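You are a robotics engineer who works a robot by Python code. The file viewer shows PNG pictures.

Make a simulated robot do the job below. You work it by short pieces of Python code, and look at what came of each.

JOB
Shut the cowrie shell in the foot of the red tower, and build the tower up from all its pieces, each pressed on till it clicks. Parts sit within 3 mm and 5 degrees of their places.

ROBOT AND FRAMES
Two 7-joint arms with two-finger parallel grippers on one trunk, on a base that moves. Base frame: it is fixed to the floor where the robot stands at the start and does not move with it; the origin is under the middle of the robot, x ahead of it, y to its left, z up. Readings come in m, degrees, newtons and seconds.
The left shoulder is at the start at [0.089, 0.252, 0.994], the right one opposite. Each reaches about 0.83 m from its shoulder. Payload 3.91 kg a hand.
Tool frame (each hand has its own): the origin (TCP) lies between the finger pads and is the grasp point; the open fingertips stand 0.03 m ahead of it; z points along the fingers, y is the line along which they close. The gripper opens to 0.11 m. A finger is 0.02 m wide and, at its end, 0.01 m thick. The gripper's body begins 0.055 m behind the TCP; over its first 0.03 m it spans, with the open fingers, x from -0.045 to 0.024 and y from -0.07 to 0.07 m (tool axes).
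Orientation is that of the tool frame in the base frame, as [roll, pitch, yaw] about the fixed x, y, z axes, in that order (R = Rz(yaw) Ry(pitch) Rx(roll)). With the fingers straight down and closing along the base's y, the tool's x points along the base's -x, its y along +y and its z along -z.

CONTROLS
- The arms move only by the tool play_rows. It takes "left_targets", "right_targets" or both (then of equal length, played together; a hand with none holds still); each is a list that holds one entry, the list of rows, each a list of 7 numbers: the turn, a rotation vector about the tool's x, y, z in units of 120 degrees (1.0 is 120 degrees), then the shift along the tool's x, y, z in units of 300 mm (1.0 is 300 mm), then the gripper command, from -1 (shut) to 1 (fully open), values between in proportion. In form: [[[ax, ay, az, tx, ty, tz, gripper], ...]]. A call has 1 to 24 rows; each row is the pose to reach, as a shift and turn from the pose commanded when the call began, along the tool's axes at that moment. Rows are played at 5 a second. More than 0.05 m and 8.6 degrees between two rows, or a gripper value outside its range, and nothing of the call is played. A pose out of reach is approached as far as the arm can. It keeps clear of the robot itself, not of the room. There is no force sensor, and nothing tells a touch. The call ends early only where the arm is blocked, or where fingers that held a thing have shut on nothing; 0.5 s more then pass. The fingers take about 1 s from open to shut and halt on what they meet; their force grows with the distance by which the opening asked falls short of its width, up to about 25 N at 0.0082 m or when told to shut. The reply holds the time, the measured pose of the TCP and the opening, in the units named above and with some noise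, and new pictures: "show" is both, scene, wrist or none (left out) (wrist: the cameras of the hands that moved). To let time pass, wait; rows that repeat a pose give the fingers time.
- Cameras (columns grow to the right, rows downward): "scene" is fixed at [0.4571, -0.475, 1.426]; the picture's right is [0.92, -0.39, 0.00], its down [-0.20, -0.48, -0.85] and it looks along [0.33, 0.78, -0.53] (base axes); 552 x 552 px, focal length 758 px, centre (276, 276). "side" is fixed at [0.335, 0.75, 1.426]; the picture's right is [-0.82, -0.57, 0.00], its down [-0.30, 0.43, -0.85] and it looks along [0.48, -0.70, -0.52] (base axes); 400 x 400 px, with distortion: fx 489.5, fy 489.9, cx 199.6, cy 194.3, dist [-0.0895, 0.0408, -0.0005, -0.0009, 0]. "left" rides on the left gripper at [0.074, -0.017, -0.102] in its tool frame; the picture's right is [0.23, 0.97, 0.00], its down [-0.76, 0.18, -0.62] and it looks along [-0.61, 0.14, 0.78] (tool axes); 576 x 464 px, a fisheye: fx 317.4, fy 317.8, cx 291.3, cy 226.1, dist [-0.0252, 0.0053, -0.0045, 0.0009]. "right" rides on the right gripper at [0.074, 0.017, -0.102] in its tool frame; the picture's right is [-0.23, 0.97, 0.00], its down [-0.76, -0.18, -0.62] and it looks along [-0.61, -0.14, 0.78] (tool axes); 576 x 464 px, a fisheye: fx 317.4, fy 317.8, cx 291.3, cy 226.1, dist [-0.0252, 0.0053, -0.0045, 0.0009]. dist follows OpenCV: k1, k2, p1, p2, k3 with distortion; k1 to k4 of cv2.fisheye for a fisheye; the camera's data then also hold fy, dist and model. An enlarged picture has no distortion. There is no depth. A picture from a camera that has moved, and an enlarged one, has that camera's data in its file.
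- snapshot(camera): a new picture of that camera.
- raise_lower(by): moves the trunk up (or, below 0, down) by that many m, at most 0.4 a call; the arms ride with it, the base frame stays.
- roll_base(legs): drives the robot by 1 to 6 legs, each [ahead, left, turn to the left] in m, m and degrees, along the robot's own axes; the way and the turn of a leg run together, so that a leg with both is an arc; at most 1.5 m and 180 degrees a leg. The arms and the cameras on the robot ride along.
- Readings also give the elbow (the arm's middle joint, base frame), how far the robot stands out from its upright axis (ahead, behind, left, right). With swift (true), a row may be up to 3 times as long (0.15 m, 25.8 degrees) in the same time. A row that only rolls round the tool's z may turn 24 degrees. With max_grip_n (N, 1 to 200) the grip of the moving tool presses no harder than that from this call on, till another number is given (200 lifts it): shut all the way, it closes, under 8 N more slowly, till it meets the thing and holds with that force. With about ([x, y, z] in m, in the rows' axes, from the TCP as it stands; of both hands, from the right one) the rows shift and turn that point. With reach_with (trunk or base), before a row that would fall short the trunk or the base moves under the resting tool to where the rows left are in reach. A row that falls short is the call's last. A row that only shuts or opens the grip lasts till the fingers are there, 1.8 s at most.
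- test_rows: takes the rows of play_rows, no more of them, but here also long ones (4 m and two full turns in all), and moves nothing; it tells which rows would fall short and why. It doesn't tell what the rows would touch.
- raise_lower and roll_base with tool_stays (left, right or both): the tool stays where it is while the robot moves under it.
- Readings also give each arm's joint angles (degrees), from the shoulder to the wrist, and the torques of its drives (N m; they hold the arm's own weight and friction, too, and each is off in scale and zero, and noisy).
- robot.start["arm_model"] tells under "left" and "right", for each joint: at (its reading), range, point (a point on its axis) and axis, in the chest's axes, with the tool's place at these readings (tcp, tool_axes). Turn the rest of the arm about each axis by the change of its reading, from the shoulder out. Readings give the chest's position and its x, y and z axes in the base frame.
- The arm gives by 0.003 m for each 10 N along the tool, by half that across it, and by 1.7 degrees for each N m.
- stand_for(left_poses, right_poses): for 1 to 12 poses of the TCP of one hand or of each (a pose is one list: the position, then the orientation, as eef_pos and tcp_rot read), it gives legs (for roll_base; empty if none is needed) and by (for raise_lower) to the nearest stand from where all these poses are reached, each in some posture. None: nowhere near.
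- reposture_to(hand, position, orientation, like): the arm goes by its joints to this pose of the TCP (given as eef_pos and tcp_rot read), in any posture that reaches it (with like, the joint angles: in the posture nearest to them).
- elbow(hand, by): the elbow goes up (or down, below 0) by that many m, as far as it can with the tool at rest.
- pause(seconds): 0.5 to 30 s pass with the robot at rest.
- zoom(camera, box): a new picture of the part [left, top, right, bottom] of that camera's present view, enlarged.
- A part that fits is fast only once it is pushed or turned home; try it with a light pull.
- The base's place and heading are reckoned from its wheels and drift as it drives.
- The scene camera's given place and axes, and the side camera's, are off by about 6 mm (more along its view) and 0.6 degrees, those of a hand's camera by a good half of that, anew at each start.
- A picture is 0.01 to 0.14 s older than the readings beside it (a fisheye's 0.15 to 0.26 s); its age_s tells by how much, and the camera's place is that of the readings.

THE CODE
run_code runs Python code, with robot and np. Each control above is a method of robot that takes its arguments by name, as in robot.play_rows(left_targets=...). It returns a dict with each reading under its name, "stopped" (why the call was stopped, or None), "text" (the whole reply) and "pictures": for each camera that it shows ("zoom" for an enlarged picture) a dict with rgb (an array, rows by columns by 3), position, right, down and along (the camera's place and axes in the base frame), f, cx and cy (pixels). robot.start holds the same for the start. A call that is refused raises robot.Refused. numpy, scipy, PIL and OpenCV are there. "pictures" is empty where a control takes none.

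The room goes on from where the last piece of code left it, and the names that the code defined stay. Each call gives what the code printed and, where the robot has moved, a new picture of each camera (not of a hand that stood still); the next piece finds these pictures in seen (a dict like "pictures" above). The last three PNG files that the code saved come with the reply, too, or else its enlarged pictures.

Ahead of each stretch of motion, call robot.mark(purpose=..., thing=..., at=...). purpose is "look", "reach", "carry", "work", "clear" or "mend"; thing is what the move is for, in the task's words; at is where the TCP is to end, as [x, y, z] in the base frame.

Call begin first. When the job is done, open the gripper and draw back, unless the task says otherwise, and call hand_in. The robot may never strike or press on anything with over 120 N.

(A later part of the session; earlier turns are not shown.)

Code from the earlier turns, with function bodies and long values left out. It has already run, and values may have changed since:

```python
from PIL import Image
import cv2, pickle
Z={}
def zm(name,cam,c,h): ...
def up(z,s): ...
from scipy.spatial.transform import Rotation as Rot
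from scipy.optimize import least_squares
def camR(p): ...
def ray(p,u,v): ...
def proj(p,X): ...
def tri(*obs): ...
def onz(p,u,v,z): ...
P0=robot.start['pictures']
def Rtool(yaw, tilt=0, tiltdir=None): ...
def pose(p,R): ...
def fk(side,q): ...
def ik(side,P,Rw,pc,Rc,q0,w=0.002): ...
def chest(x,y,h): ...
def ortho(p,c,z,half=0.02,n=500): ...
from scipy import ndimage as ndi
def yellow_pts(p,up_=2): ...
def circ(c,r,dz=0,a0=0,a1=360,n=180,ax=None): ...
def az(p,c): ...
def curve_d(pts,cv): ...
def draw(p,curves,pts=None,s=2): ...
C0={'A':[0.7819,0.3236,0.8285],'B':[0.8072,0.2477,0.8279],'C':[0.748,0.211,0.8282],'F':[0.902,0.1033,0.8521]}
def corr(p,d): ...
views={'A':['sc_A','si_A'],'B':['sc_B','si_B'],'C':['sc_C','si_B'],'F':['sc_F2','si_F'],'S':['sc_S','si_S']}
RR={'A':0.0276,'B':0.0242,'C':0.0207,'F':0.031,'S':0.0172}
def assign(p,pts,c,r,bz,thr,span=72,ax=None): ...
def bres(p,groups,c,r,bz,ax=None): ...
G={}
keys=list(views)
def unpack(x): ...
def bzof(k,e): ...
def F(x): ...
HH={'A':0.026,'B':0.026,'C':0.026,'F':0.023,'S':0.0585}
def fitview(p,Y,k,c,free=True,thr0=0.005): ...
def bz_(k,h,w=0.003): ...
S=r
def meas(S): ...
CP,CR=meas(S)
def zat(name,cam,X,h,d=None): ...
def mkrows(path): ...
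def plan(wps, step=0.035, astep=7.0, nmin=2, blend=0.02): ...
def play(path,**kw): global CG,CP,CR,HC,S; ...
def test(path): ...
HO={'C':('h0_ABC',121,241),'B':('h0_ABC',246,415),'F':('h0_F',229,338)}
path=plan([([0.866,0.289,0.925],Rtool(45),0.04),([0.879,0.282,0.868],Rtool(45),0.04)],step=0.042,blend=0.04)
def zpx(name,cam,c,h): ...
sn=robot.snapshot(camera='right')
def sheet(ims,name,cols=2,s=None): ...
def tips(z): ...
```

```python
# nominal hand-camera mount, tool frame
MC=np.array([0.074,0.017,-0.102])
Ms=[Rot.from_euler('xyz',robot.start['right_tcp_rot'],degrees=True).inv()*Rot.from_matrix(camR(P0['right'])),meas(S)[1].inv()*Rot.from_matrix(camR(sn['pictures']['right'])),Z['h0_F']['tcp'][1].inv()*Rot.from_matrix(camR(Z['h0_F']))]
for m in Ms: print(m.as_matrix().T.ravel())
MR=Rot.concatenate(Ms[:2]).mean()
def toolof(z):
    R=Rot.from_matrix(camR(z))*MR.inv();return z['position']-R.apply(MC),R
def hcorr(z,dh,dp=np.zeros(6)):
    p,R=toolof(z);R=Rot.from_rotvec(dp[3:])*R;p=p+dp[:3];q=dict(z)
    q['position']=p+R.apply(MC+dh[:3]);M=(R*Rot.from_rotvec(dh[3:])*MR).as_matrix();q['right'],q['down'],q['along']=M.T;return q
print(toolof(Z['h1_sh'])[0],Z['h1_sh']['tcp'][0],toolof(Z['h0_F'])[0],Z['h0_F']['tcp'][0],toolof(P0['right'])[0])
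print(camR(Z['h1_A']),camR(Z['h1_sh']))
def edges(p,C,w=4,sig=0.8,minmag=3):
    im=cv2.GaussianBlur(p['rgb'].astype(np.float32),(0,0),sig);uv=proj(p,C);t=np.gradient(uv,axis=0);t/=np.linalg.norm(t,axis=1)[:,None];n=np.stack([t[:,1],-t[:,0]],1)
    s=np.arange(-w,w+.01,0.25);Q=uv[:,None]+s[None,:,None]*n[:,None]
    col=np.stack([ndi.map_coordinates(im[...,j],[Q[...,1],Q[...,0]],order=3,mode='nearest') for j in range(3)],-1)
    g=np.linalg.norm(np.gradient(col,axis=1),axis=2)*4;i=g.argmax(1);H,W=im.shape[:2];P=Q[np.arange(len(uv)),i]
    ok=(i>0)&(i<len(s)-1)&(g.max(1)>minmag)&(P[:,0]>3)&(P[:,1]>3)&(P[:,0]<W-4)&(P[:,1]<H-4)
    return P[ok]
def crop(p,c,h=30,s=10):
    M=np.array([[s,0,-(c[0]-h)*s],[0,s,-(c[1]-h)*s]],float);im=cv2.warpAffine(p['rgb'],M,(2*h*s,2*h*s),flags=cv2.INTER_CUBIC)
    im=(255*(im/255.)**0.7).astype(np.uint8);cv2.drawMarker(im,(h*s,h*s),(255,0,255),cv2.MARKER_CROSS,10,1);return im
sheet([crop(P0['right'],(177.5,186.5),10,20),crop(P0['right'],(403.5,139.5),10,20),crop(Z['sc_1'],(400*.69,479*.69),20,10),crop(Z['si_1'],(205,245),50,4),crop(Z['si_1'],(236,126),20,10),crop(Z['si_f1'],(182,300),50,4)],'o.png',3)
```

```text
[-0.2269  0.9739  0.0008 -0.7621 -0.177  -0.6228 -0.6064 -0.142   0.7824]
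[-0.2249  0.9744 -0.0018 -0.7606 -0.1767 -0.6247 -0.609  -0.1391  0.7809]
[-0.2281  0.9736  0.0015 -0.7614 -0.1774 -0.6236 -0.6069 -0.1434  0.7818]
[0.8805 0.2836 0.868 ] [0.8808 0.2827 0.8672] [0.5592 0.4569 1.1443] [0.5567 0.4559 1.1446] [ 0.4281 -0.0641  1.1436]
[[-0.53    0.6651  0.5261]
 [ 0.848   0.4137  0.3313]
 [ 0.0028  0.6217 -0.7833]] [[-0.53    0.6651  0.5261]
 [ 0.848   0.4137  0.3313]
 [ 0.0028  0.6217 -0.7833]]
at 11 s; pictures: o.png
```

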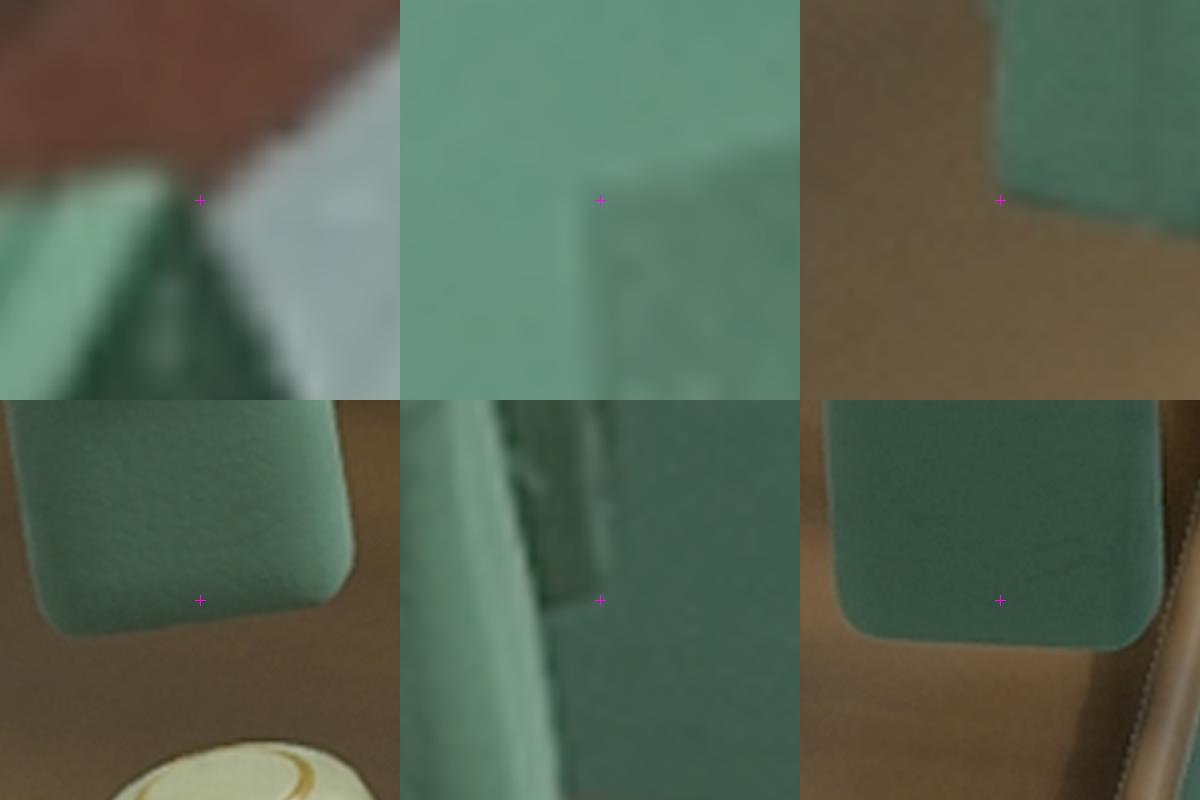

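```python
for k,z in Z.items():
    z.setdefault('cam','scene' if k.startswith('sc') else 'side' if k.startswith('si') else 'right')
Z['hs']=dict(P0['right'],cam='right')
TP={'h0':toolof(Z['h0_F']),'h1':toolof(Z['h1_sh']),'hs':toolof(Z['hs'])}
# parameters: name -> (value, prior mean, prior sigma)
PR={}
def addp(n,v,s): PR[n]=[np.atleast_1d(np.array(v,float)),np.atleast_1d(np.array(v,float)),np.atleast_1d(np.array(s,float))]
addp('odo',[0,0,0],[.02,.02,.02])
for c in('scene','side'): addp(c,np.zeros(6),[.005]*3+[.007]*3)
addp('hand',np.zeros(6),[.002]*3+[.004]*3)
for h in('h0','h1'): addp(h,np.zeros(6),[.0007]*3+[.0015]*3)
for k in keys: addp(k,np.array(C0[k])+[.007,-.014,0],[.1]*3);addp('r'+k,RR[k],.002)
addp('shell',[.879,.282,.798],[.1]*3);addp('pad',[0.0095,0.001],[.0005,.001]);addp('b0',0.00285,.001);addp('wall',[0.0008,0.0072],[.001,.001])
def cam(v,X):
    z=Z[v]
    if z['cam']=='right': return hcorr(z,X['hand'],X.get(v.split('_')[0],np.zeros(6)))
    q=corr(z,X[z['cam']]);o=X['odo'];Rz=Rot.from_euler('z',o[2]);c=np.array([.15,.3,0])
    q['position']=Rz.apply(q['position']-c)+c+[o[0],o[1],0]
    for k in('right','down','along'): q[k]=Rz.apply(q[k])
    return q
def tl(h,X,l):
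    p,R=TP[h];d=X.get(h,np.zeros(6));return p+d[:3]+(Rot.from_rotvec(d[3:])*R).apply(l)
def padc(h,sx,sy,g): return lambda X:tl(h,X,[sx*X['pad'][0],sy*(g/2+X['pad'][1]),0.03])
PO=[('hs',padc('hs',1,-1,.11),(176.2,184.9),.5),('hs',padc('hs',1,1,.11),(402.7,138.8),.5),('h0_ABC',padc('h0',1,-1,.11),(520,401),2),
('h1_sh',padc('h1',1,-1,.041),(144.3,257.3),1.5),('h1_sh',padc('h1',-1,-1,.041),(178.8,352.8),1.5),('h1_sh',padc('h1',1,1,.041),(410.8,201.3),1.5),
('sc_1',padc('h1',1,-1,.041),(275.7,330),1.5),('si_1',padc('h1',1,-1,.041),(236,125.7),1.5),
('si_1',lambda X:tl('h1',X,[0,.0295,.029]),(205.5,250),3),('si_f1',lambda X:tl('h0',X,[0,.064,.029]),(182,311),4),
('h1_sh',lambda X:X['shell'],(289,186.8),1),('si_sh',lambda X:X['shell'],(187.5,171.5),2),('sc_sh',lambda X:X['shell'],(279.3,229),2),
('h1_S',lambda X:X['S'],(409,511),2),('sc_S',lambda X:X['S'],(229,67),1.5),('si_S',lambda X:X['S'],(113.3,136),1.5)]
# circles: (view, fn X->(centre,r,dz), arc about the camera's azimuth, search width px)
def band(k,i):
    if k=='S': return lambda X:(X[k],X['r'+k][0],bz_('S',X['hS'][0])[i])
    return lambda X:(X[k],X['r'+k][0],-X['b0'][0]-[0,.003,HH[k],HH[k]+.003][i])
addp('hS',0.0585,.002)
def rim(k,i): return lambda X:(X[k],X['r'+k][0]-X['wall'][i],0)
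CO=[]
for k,vs in views.items():
    for v in vs:
        for i,g in enumerate(G[k,v]): CO.append([v,band(k,i),(-70,70),g[::3]])
def getX(x=None):
    X={};i=0
    for n,(v,m,s) in PR.items():
        X[n]=v if x is None else x[i:i+len(v)];i+=len(v)
    return X
def planeres(p,P,c,r,dz):
    # radial miss of each pixel's ray in the circle's plane, turned to about pixels
    d=np.c_[(P[:,0]-p['cx'])/p['f'],(P[:,1]-p['cy'])/p['f'],np.ones(len(P))]@camR(p).T;o=p['position']
    Q=o+d*((c[2]+dz-o[2])/d[:,2])[:,None];a=np.arctan2(Q[:,1]-c[1],Q[:,0]-c[0]);e=np.c_[np.cos(a),np.sin(a),0*a];t=np.c_[-np.sin(a),np.cos(a),0*a]
    Cc=np.array(c)+[0,0,dz]+r*e;u0=proj(p,Cc);tt_=proj(p,Cc+1e-4*t)-u0;tt_/=np.linalg.norm(tt_,axis=1)[:,None];dd=P-u0
    return dd[:,0]*tt_[:,1]-dd[:,1]*tt_[:,0]
def RES(x):
    X=getX(x);cs={v:cam(v,X) for v in set([o[0] for o in PO]+[o[0] for o in CO])}
    r=[(X[n]-m)/s for n,(v,m,s) in PR.items()]+[(proj(cs[v],f(X))[0]-uv)/s for v,f,uv,s in PO]
    for v,f,arc,P in CO:
        if len(P)>3:
            e=planeres(cs[v],P,*f(X));r.append(np.sign(e)*np.sqrt(2*(np.sqrt(1+e*e)-1))*3/np.sqrt(max(len(P),20)))
    return np.concatenate(r)
def solve(show=True):
    o=least_squares(RES,np.concatenate([v[0] for v in PR.values()]),x_scale=1e-3)
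    for n,v in getX(o.x).items(): PR[n][0]=v
    X=getX()
    if show:
        for n in X: print(n,X[n])
        print('cost',o.cost,[ (v,(proj(cam(v,X),f(X))[0]-uv).round(1).tolist()) for v,f,uv,s in PO])
    return X
X=solve()
def cpts(v,f,arc,X,n=50):
    p=cam(v,X);c,r,dz=f(X);a=az(p,c);return circ(c,r,dz,a+arc[0],a+arc[1],n)
sheet([draw(cam(v,X),[cpts(v,rim(k,i),(0,360),X) for i in(0,1) for k in ks]+[cpts(v,band(k,i),(-70,70),X,20) for i in range(4) for k in ks],s=1) for v,ks in (('h1_A','A'),('h1_F','F'),('h0_ABC','ABC'),('h0_F','F'))],'o.png')
```

```text
odo [ 0.0019  0.0023 -0.0066]
scene [ 0.0039 -0.0044 -0.0075  0.0013 -0.0085 -0.0054]
side [-0.0038  0.0045  0.0075 -0.0028 -0.0025 -0.0035]
hand [-0.0012  0.0003  0.0014 -0.0012 -0.0002 -0.0026]
h0 [-0.0005  0.0004 -0.0006 -0.0001 -0.      0.0001]
h1 [ 0.0005 -0.0004  0.0006 -0.0005 -0.0004  0.0002]
A [0.7936 0.3126 0.8261]
rA [0.0278]
B [0.8174 0.2361 0.8274]
rB [0.0244]
C [0.7655 0.185  0.8097]
rC [0.0193]
F [0.9098 0.0894 0.8535]
rF [0.0299]
S [0.8586 0.3666 0.8573]
rS [0.0171]
shell [0.883  0.2849 0.7962]
pad [0.0095 0.0008]
b0 [0.0029]
wall [0.0008 0.0072]
hS [0.0586]
cost 945.3874452676341 [('hs', [0.8, 0.6]), ('hs', [0.6, 0.3]), ('h0_ABC', [1.3, -1.6]), ('h1_sh', [-2.0, -0.6]), ('h1_sh', [-0.8, 0.5]), ('h1_sh', [-1.2, -0.9]), ('sc_1', [0.3, 0.3]), ('si_1', [0.6, 1.9]), ('si_1', [0.7, -4.3]), ('si_f1', [-1.3, -7.1]), ('h1_sh', [-0.4, 0.0]), ('si_sh', [-0.4, 0.1]), ('sc_sh', [-0.7, -0.1]), ('h1_S', [0.3, -0.4]), ('sc_S', [1.5, -2.0]), ('si_S', [2.2, 2.0])]
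at 11 s; pictures: o.png
```

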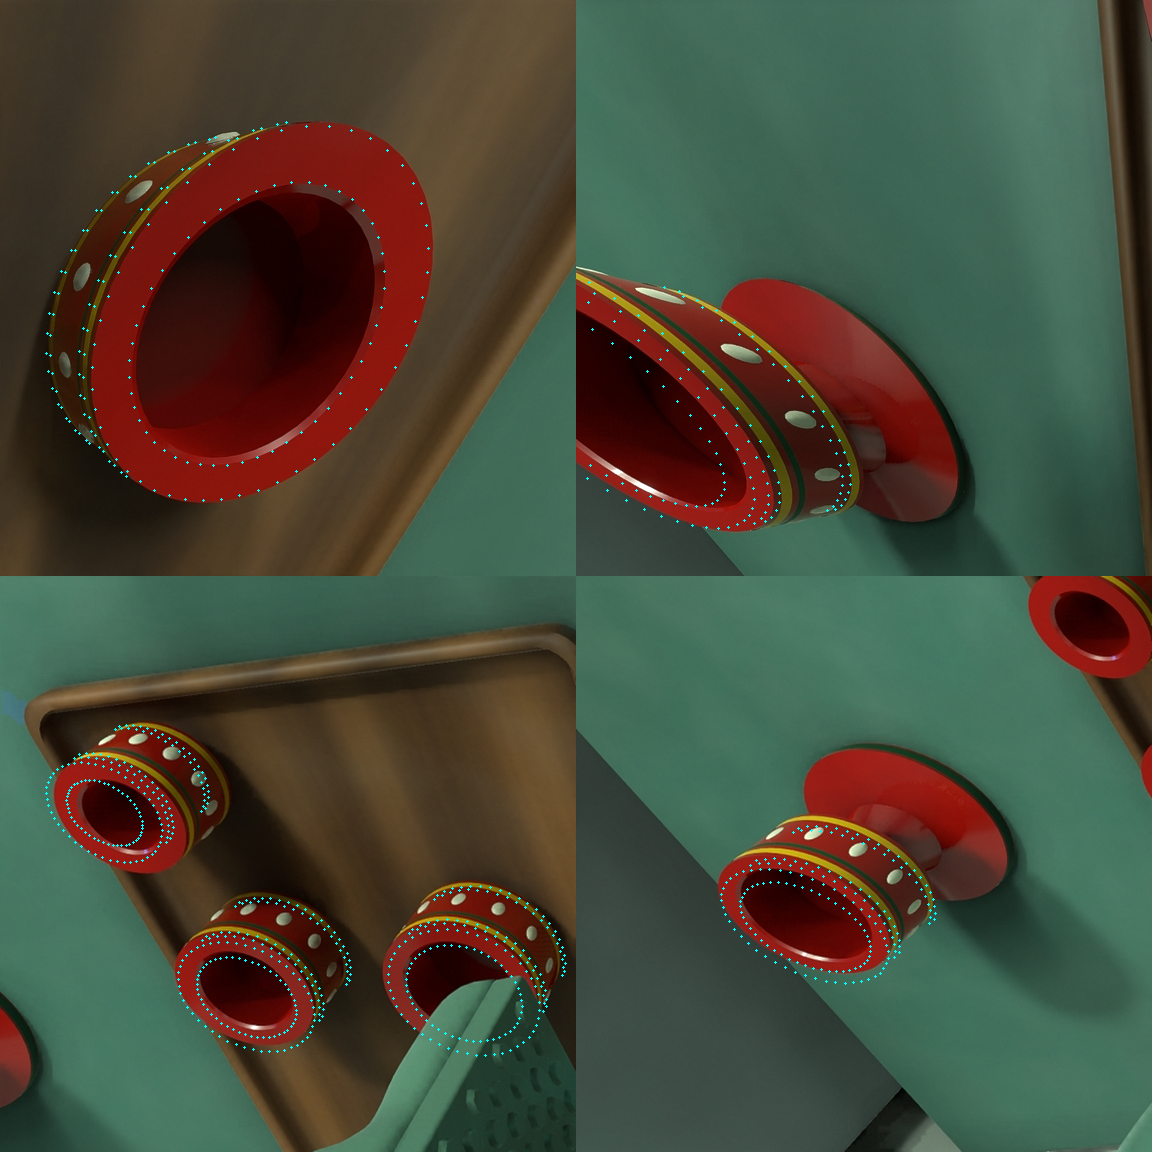

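```python
PR['C'][0]=np.array([0.7575,0.1995,0.827]);PR['rC'][0]=np.array([0.0207])
X=solve(False)
for v,k,c in [('h0_ABC','C',(121,241)),('h0_ABC','B',(246,415)),('h0_F','F',(229,338)),('h1_F','F',None),('h1_S','S',None)]:
    p=cam(v,X);c0=X[k] if c is None else onz(p,*c,X[k][2])
    if v=='h1_F': c0=c0+[0,0.001,-0.002]
    c,r,h,g,e=fitview(p,yellow_pts(p,3),k,c0,free=False);print(v,k,c,[len(x) for x in g],e)
    for i,gg in enumerate(g): CO.append([v,band(k,i),(-70,70),gg[::3]])
    if k!='S':
        for i in(0,1):
            P=edges(p,circ(c,RR[k]-[.0008,.0072][i],0,az(p,c)+100,az(p,c)+260,40),w=3 if i else 6);CO.append([v,rim(k,i),0,P])
for i in (0,1): CO.append(['h1_A',rim('A',i),0,edges(cam('h1_A',X),cpts('h1_A',rim('A',i),(80,280) if i==0 else (0,360),X),w=4)])
_R0=RES
def RES(x):
    X=getX(x);return np.r_[_R0(x),(X['A'][2]-X['B'][2])/.0002,(X['C'][2]-X['B'][2])/.0002]
X=solve()
print([(v,round(float(np.sqrt(np.mean(planeres(cam(v,X),P,*f(X))**2))),1)) for v,f,a_,P in CO if len(P)>3])
sheet([draw(cam(v,X),[cpts(v,rim(k,i),(0,360),X) for i in(0,1) for k in ks]+[cpts(v,band(k,i),(-70,70),X,20) for i in range(4) for k in ks],s=1) for v,ks in (('h1_A','A'),('h1_F','F'),('h0_ABC','ABC'),('h0_F','F'))],'o.png')
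```

```text
h0_ABC C [0.7548 0.1992 0.8273] [146, 147, 141, 139] 0.25427219589318545
h0_ABC B [0.8153 0.2346 0.827 ] [150, 149, 127, 125] 0.2948939473886737
h0_F F [0.9067 0.0874 0.8511] [173, 175, 170, 168] 0.18858425245730145
h1_F F [0.9108 0.0892 0.8491] [272, 292, 237, 248] 0.4630724121671867
h1_S S [0.8582 0.3664 0.8578] [304, 284] 1.3145903593964134
odo [ 0.0023 -0.0007 -0.0141]
scene [ 0.0026  0.0008 -0.0029  0.0036 -0.0001 -0.0101]
side [-0.0025 -0.0008  0.0018  0.0057 -0.0056  0.0021]
hand [-0.0007 -0.0001  0.0013 -0.0037 -0.003  -0.0036]
h0 [-0.0003  0.0004 -0.0001  0.0002  0.0002  0.004 ]
h1 [ 0.0003 -0.0004  0.0002  0.     -0.0006 -0.0036]
A [0.7933 0.3131 0.8264]
rA [0.0276]
B [0.8169 0.2371 0.8263]
rB [0.0241]
C [0.7565 0.2013 0.8263]
rC [0.0206]
F [0.9094 0.0901 0.85  ]
rF [0.0301]
S [0.8584 0.3661 0.8581]
rS [0.0173]
shell [0.8828 0.2851 0.7959]
pad [0.0095 0.0008]
b0 [0.0023]
wall [0.0004 0.0073]
hS [0.0581]
cost 62.17125620561633 [('hs', [0.8, 0.6]), ('hs', [0.4, 0.3]), ('h0_ABC', [1.5, -1.6]), ('h1_sh', [-1.9, -0.7]), ('h1_sh', [-0.8, 0.3]), ('h1_sh', [-1.0, -1.1]), ('sc_1', [-0.1, 0.7]), ('si_1', [-0.2, -0.4]), ('si_1', [-0.9, -4.3]), ('si_f1', [-1.5, -1.9]), ('h1_sh', [-0.3, -0.4]), ('si_sh', [-0.9, 0.0]), ('sc_sh', [-0.3, -0.3]), ('h1_S', [0.2, 0.5]), ('sc_S', [-0.9, 0.2]), ('si_S', [-0.1, 0.4])]
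[('sc_A', 0.3), ('sc_A', 0.2), ('sc_A', 0.3), ('sc_A', 0.2), ('si_A', 0.3), ('si_A', 0.3), ('si_A', 0.4), ('si_A', 0.2), ('sc_B', 0.2), ('sc_B', 0.2), ('sc_B', 0.4), ('sc_B', 0.3), ('si_B', 0.2), ('si_B', 0.3), ('si_B', 0.3), ('si_B', 0.3), ('sc_C', 0.2), ('sc_C', 0.2), ('sc_C', 0.2), ('sc_C', 0.2), ('si_B', 0.4), ('si_B', 0.3), ('si_B', 0.3), ('si_B', 0.3), ('sc_F2', 0.3), ('sc_F2', 0.2), ('sc_F2', 0.4), ('sc_F2', 0.2), ('si_F', 0.3), ('si_F', 0.2), ('si_F', 0.3), ('si_F', 0.2), ('sc_S', 0.5), ('sc_S', 0.5), ('si_S', 0.3), ('si_S', 0.2), ('h0_ABC', 0.2), ('h0_ABC', 0.2), ('h0_ABC', 0.2), ('h0_ABC', 0.2), ('h0_ABC', 0.3), ('h0_ABC', 0.3), ('h0_ABC', 0.2), ('h0_ABC', 0.3), ('h0_ABC', 0.4), ('h0_ABC', 0.3), ('h0_ABC', 0.5), ('h0_ABC', 0.3), ('h0_F', 0.2), ('h0_F', 0.2), ('h0_F', 0.2), ('h0_F', 0.2), ('h0_F', 0.6), ('h0_F', 1.2), ('h1_F', 0.3), ('h1_F', 0.3), ('h1_F', 0.2), ('h1_F', 0.2), ('h1_F', 0.4), ('h1_F', 1.8), ('h1_S', 1.6), ('h1_S', 0.9), ('h1_A', 0.5), ('h1_A', 1.3)]
at 11 s; pictures: o.png
```

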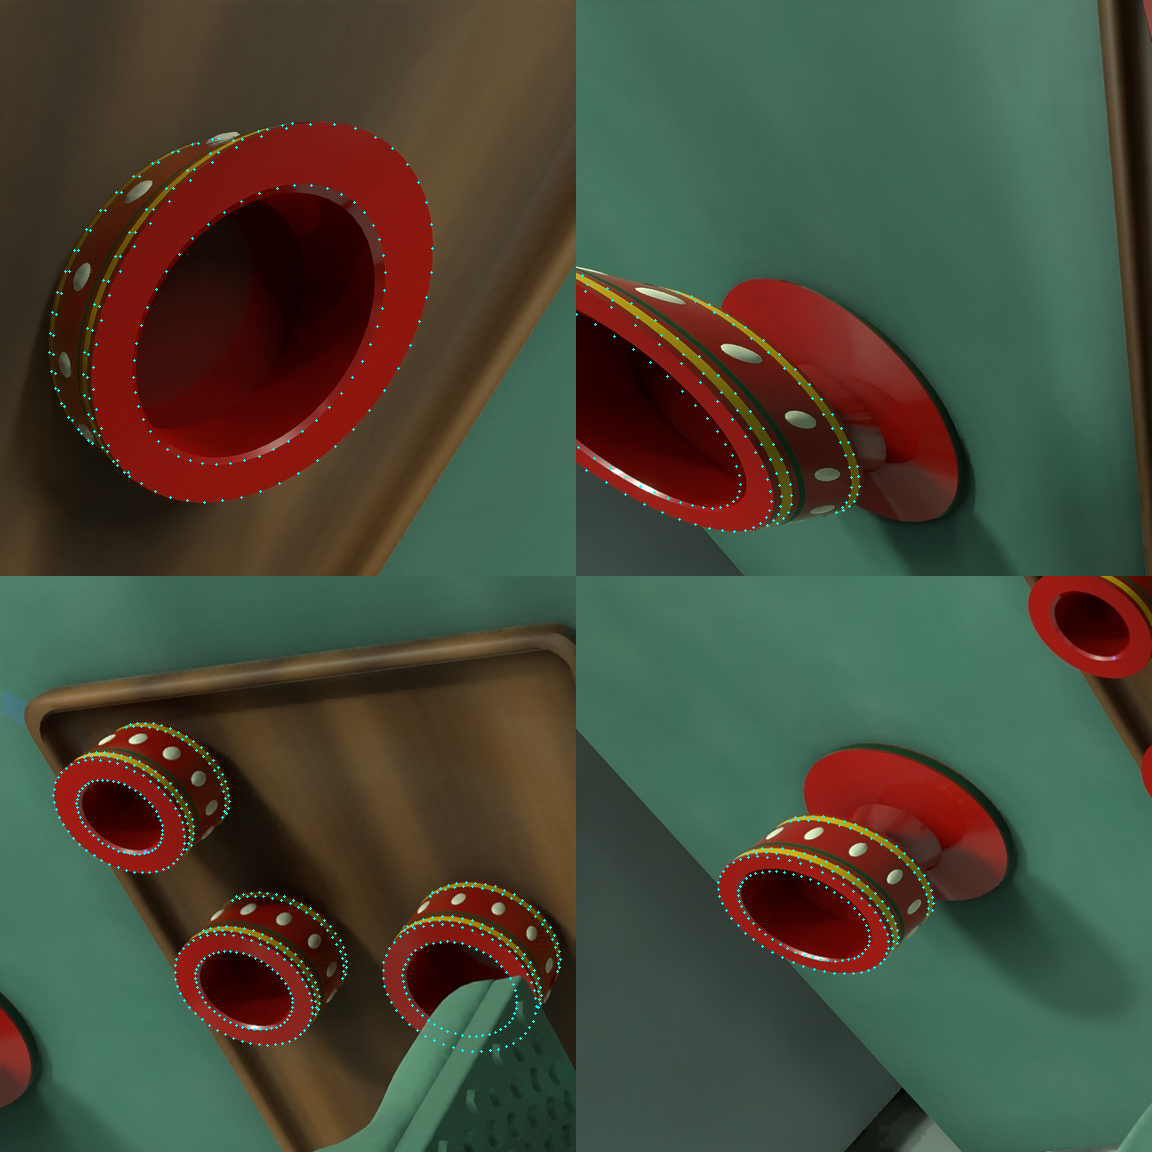

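```python
def shellsil(v,c):
    im=Z[v]['rgb'].astype(float);m=(im[...,1]>0.92*im[...,0])&(im[...,1]<1.2*im[...,0])&(im[...,1]>40)
    m=ndi.binary_fill_holes(ndi.binary_closing(m,iterations=3));l,_=ndi.label(m);m=(l==l[int(c[1]),int(c[0])]).astype(np.uint8)
    return max(cv2.findContours(m,cv2.RETR_EXTERNAL,cv2.CHAIN_APPROX_NONE)[0],key=len)[:,0].astype(float)
def ell(x,n=200):
    t=np.linspace(0,2*np.pi,n);return np.array(x[:3])+Rot.from_euler('z',x[5]).apply(np.c_[x[3]*np.cos(t),x[4]*np.sin(t),0*t])
sil={v:shellsil(v,proj(cam(v,X),X['shell'])[0]) for v in('h1_sh','si_sh','sc_sh')}
def fs(x):
    r=[]
    for v,P in sil.items():
        p=cam(v,X);dn=proj(p,X['shell']-[0,0,.005])[0]-proj(p,X['shell'])[0];a=np.arctan2(dn[1],dn[0])+np.radians(np.linspace(-90,90,19));D=np.c_[np.cos(a),np.sin(a)]
        r.append((proj(p,ell(x))@D.T).max(0)-(P@D.T).max(0))
    return np.concatenate(r)
o=least_squares(fs,[.8828,.2851,.789,.011,.007,.9],x_scale=[1e-3]*5+[.1]);print(o.x,np.degrees(o.x[5]),np.std(o.fun));SH=o.x
def bright(im,g=0.5): return (255*(im/255.)**g).astype(np.uint8)
def wb(p): return dict(p,rgb=bright(p['rgb']))
pF=cam('h0_F',X);a=az(pF,X['F']);pS=cam('sc_S',X);pA=cam('sc_A',X);pF2=cam('si_F',X);a2_=az(pF2,X['F'])
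sheet([draw(wb(pF),[circ(X['F'],.0218,d,a+110,a+250,15) for d in(-.001,-.02,-.026)]),draw(wb(pF2),[circ(X['F'],.0218,d,a2_+110,a2_+250,15) for d in(-.001,-.02,-.026)]),
 draw(wb(pS),[circ(X['S'],r,d,az(pS,X['S'])-80,az(pS,X['S'])+80,9) for r,d in((.0172,-.054),(.0172,-.0655),(.0115,-.0713))])[400:800,250:650],
 draw(wb(pA),[circ(X['A'],r,d,az(pA,X['A'])-80,az(pA,X['A'])+80,15) for r,d in((.0272,-.0336),(.0208,-.0396))])[450:950,300:800]],'o.png',s=650)
```

```text
[0.8827 0.2849 0.7887 0.0107 0.0077 0.9317] 53.38402427265164 0.5090596182803059
at 11 s; pictures: o.png
```

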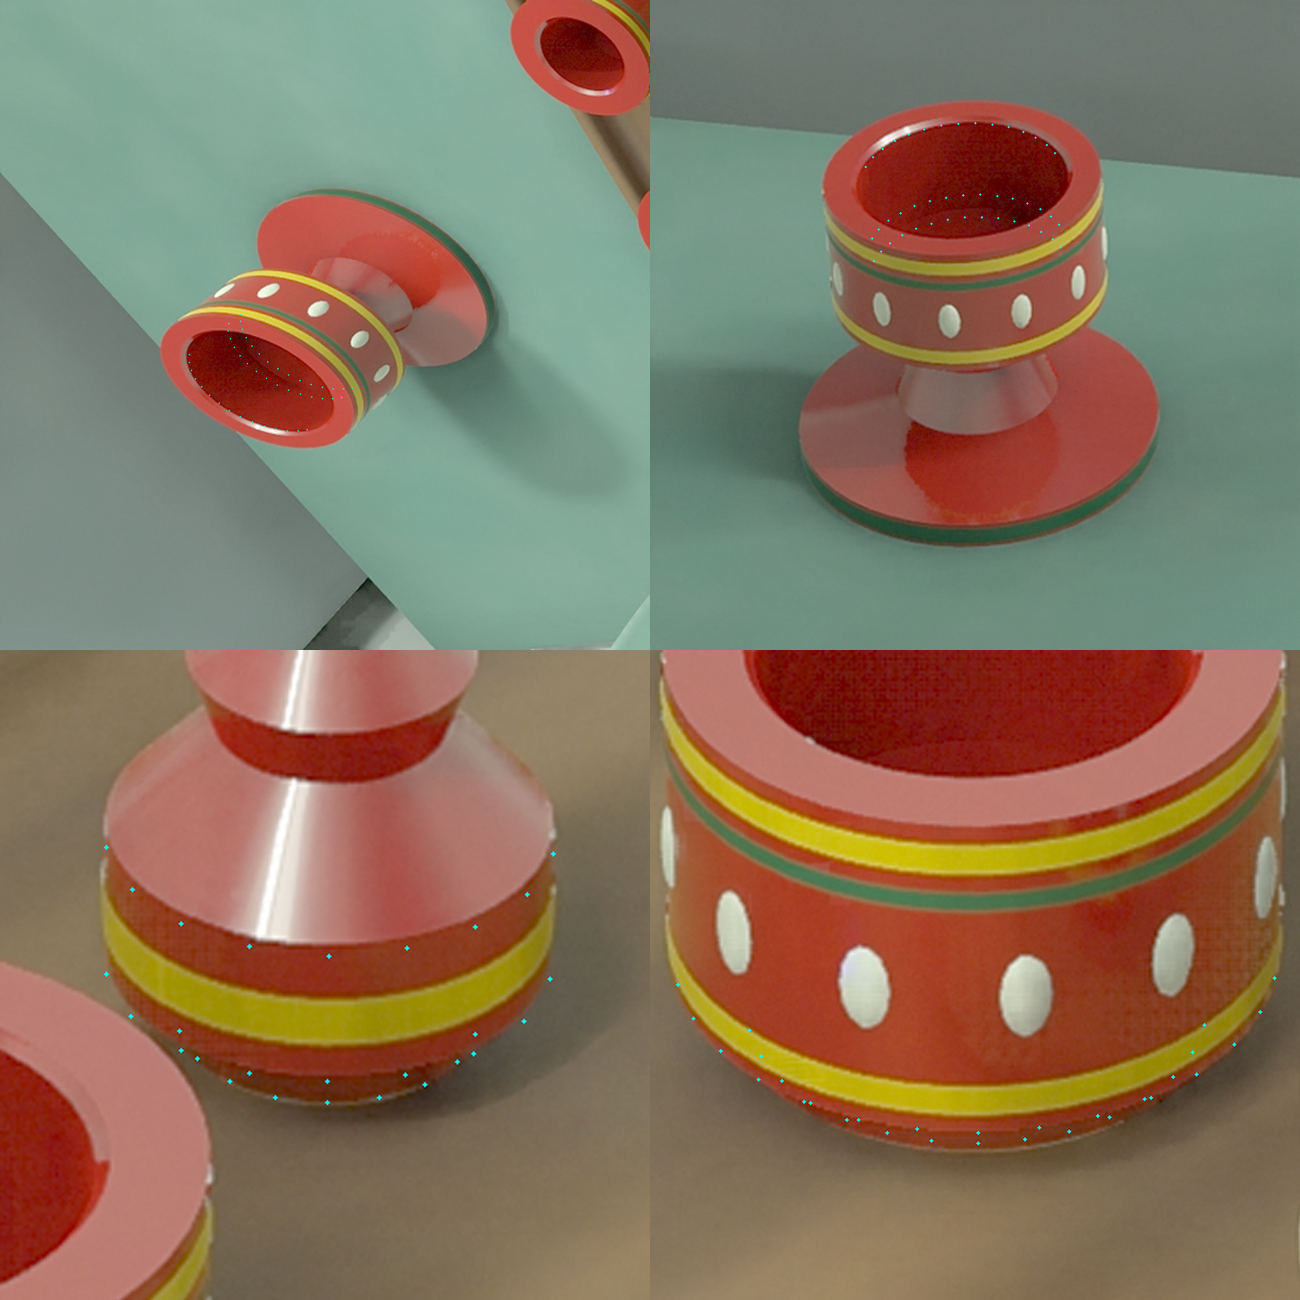

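```python
def hand_now():
    z=robot.snapshot(camera='right')['pictures']['right'];p,R=toolof(z);print('camera-derived TCP - cmd mm',((p-CP)*1000).round(1),np.degrees((R*CR.inv()).as_rotvec()).round(2));return z
Z['scene']=dict(P0['scene'],cam='scene');Z['side']=dict(P0['side'],cam='side')
def zw(name,c,P,h):
    u,v=proj(cam(c,X),P)[0];W=552 if c=='scene' else 400
    return zpx(name,c,(float(np.clip(u,h,W-h)),float(np.clip(v,h,W-h))),h)
play(plan([([0.8815,0.2841,0.8178],Rtool(45),0.03)],step=0.018))
hand_now()
zpx('h2_sh','right',(290,195),70);zw('si_2','side',X['shell']+[0,0,.01],22);zw('sc_2','scene',X['shell']+[0,0,.01],30)
sheet([draw(cam(v,X),[ell(SH,24)]) for v in('h2_sh','si_2','sc_2')],'o.png',s=650)
```

```text
t 12.4 cmd [0.8815 0.2841 0.8178] err mm [ 0.8  0.6 -0.1] rot err [-0.    0.28 -0.  ] grip 0.029 
  q [128.1, 47.7, -91.0, 72.6, -88.6, 91.0, -170.6] tq [18.32, -2.28, 9.26, -0.56, -0.07, 0.02, 0.14] elbow n,t 0.643 -0.233 chest [0.2175, 0.3371, 1.005]
camera-derived TCP - cmd mm [ 2.6  1.3 -1.8] [-0.18  0.27 -0.02]
at 12 s; pictures: scene, right, side, o.png
```

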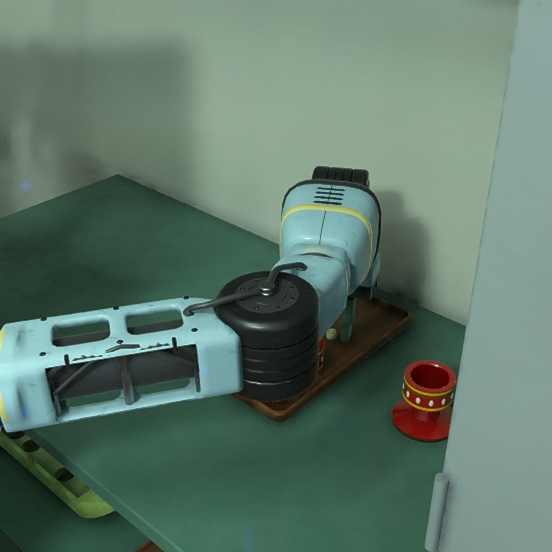

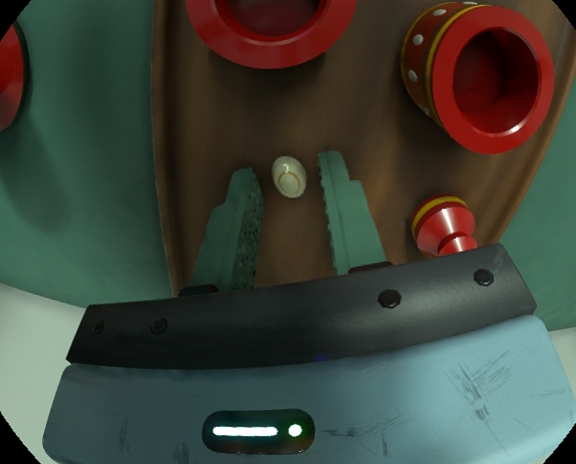

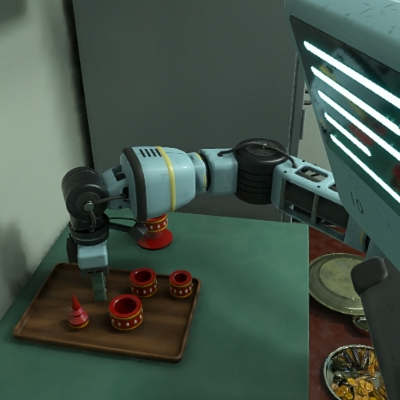

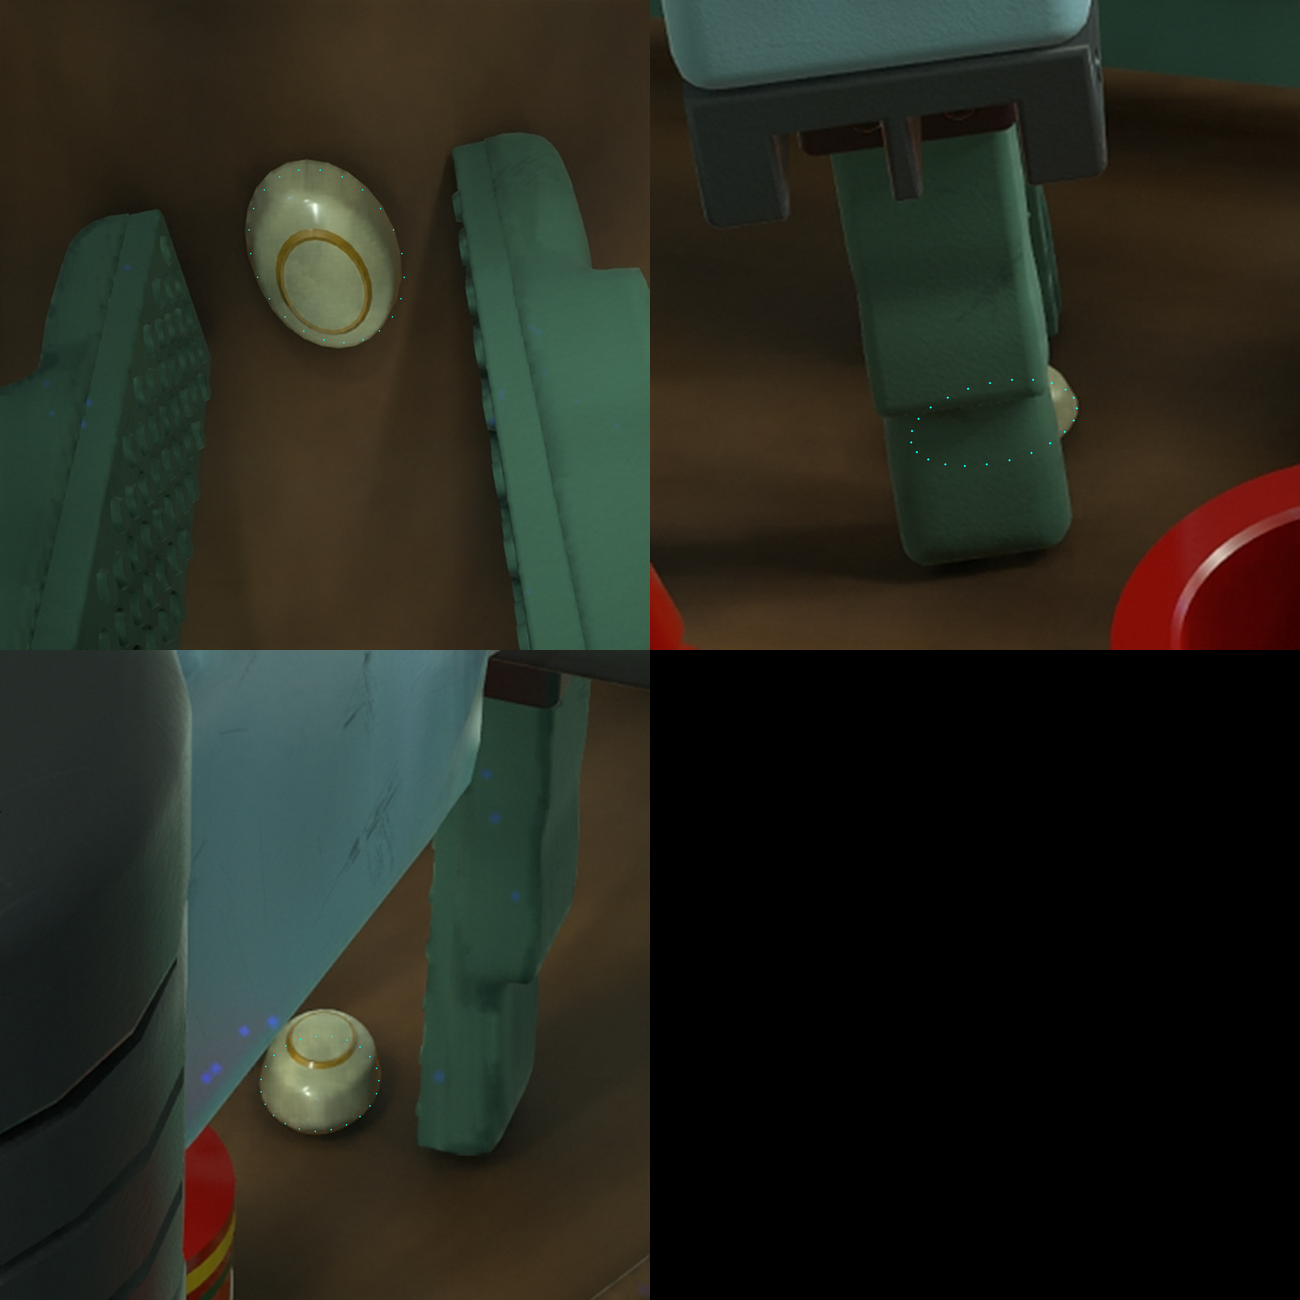

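```python
P,e=tri((cam('sc_2',X),419*552/650,494*552/650),(cam('si_2',X),409*400/650-.2,333*400/650-.2));print(P,e,'tcp by fixed cameras',P-CR.apply([.0095,-.0145-.0008,.03]))
if P[2]<0.7895:
    play([(CP,CR,0.0)],max_grip_n=10)
    zpx('h3_sh','right',(290,195),70)
```

```text
[0.8879 0.2675 0.7885] [0.0003, 0.0003] tcp by fixed cameras [0.8838 0.2851 0.8185]
t 13.6 cmd [0.8815 0.2841 0.8178] err mm [0.8 0.7 0. ] rot err [-0.    0.28 -0.  ] grip 0.0144 
  q [128.1, 47.7, -91.0, 72.6, -88.6, 91.0, -170.6] tq [18.63, -1.85, 9.21, -0.16, -0.08, 0.04, 0.14] elbow n,t 0.643 -0.233 chest [0.2175, 0.3371, 1.005]
at 14 s; pictures: scene, right, side, 059_zoom.png
```

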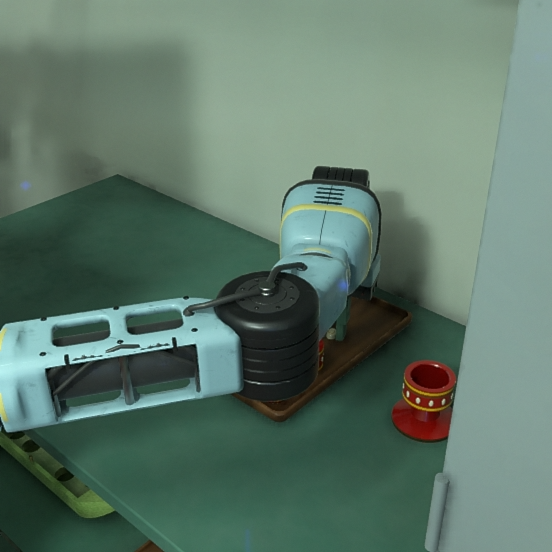

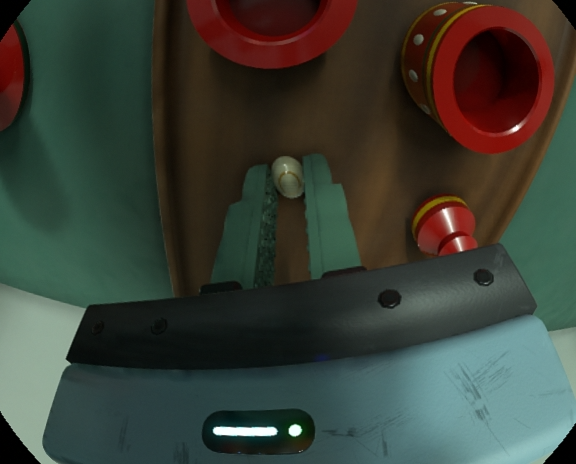

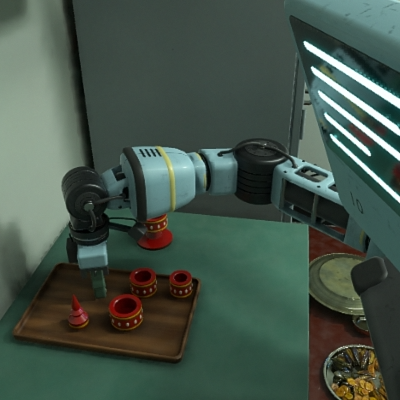

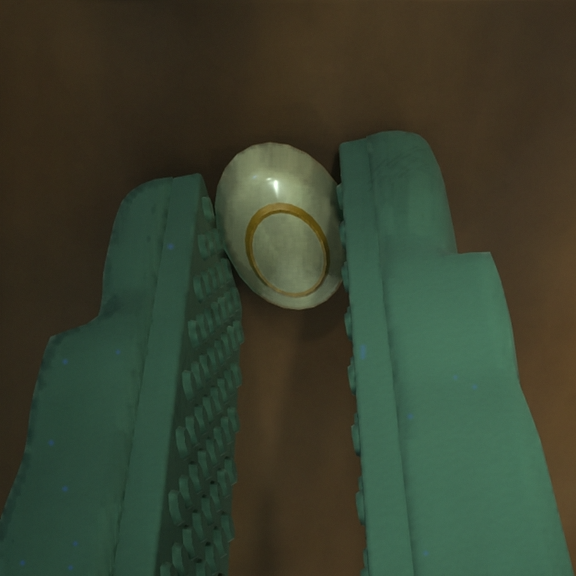

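```python
robot.mark(purpose='carry',thing='cowrie shell',at=[0.908,0.090,0.866])
path=plan([([0.8815,0.2841,0.86],Rtool(43),0),([0.889,0.235,0.905],Rtool(32),0),([0.9075,0.0900,0.908],Rtool(0),0),([0.9075,0.0900,0.890],Rtool(0),0)],step=0.03,blend=0.018)
test(path);print(len(path));play(path)
zpx('h4_F','right',(290,175),95);zw('si_4','side',X['F'],30);zw('sc_4','scene',X['F'],46)
sheet([Z[v]['rgb'] for v in('h4_F','si_4','sc_4')],'o.png',s=800)
```

```text
every row is in reach
13
t 16.6 cmd [0.9075 0.09   0.89  ] err mm [-0.3  0.7  1.1] rot err [-0.  -0.1 -0.2] grip 0.014 
  q [136.5, 66.3, -90.0, 69.8, -89.5, 100.5, -146.7] tq [13.86, -3.17, 8.58, 0.47, -0.12, 0.01, 0.22] elbow n,t 0.563 -0.307 chest [0.2175, 0.3372, 1.0051]
at 17 s; pictures: scene, right, side, o.png
```

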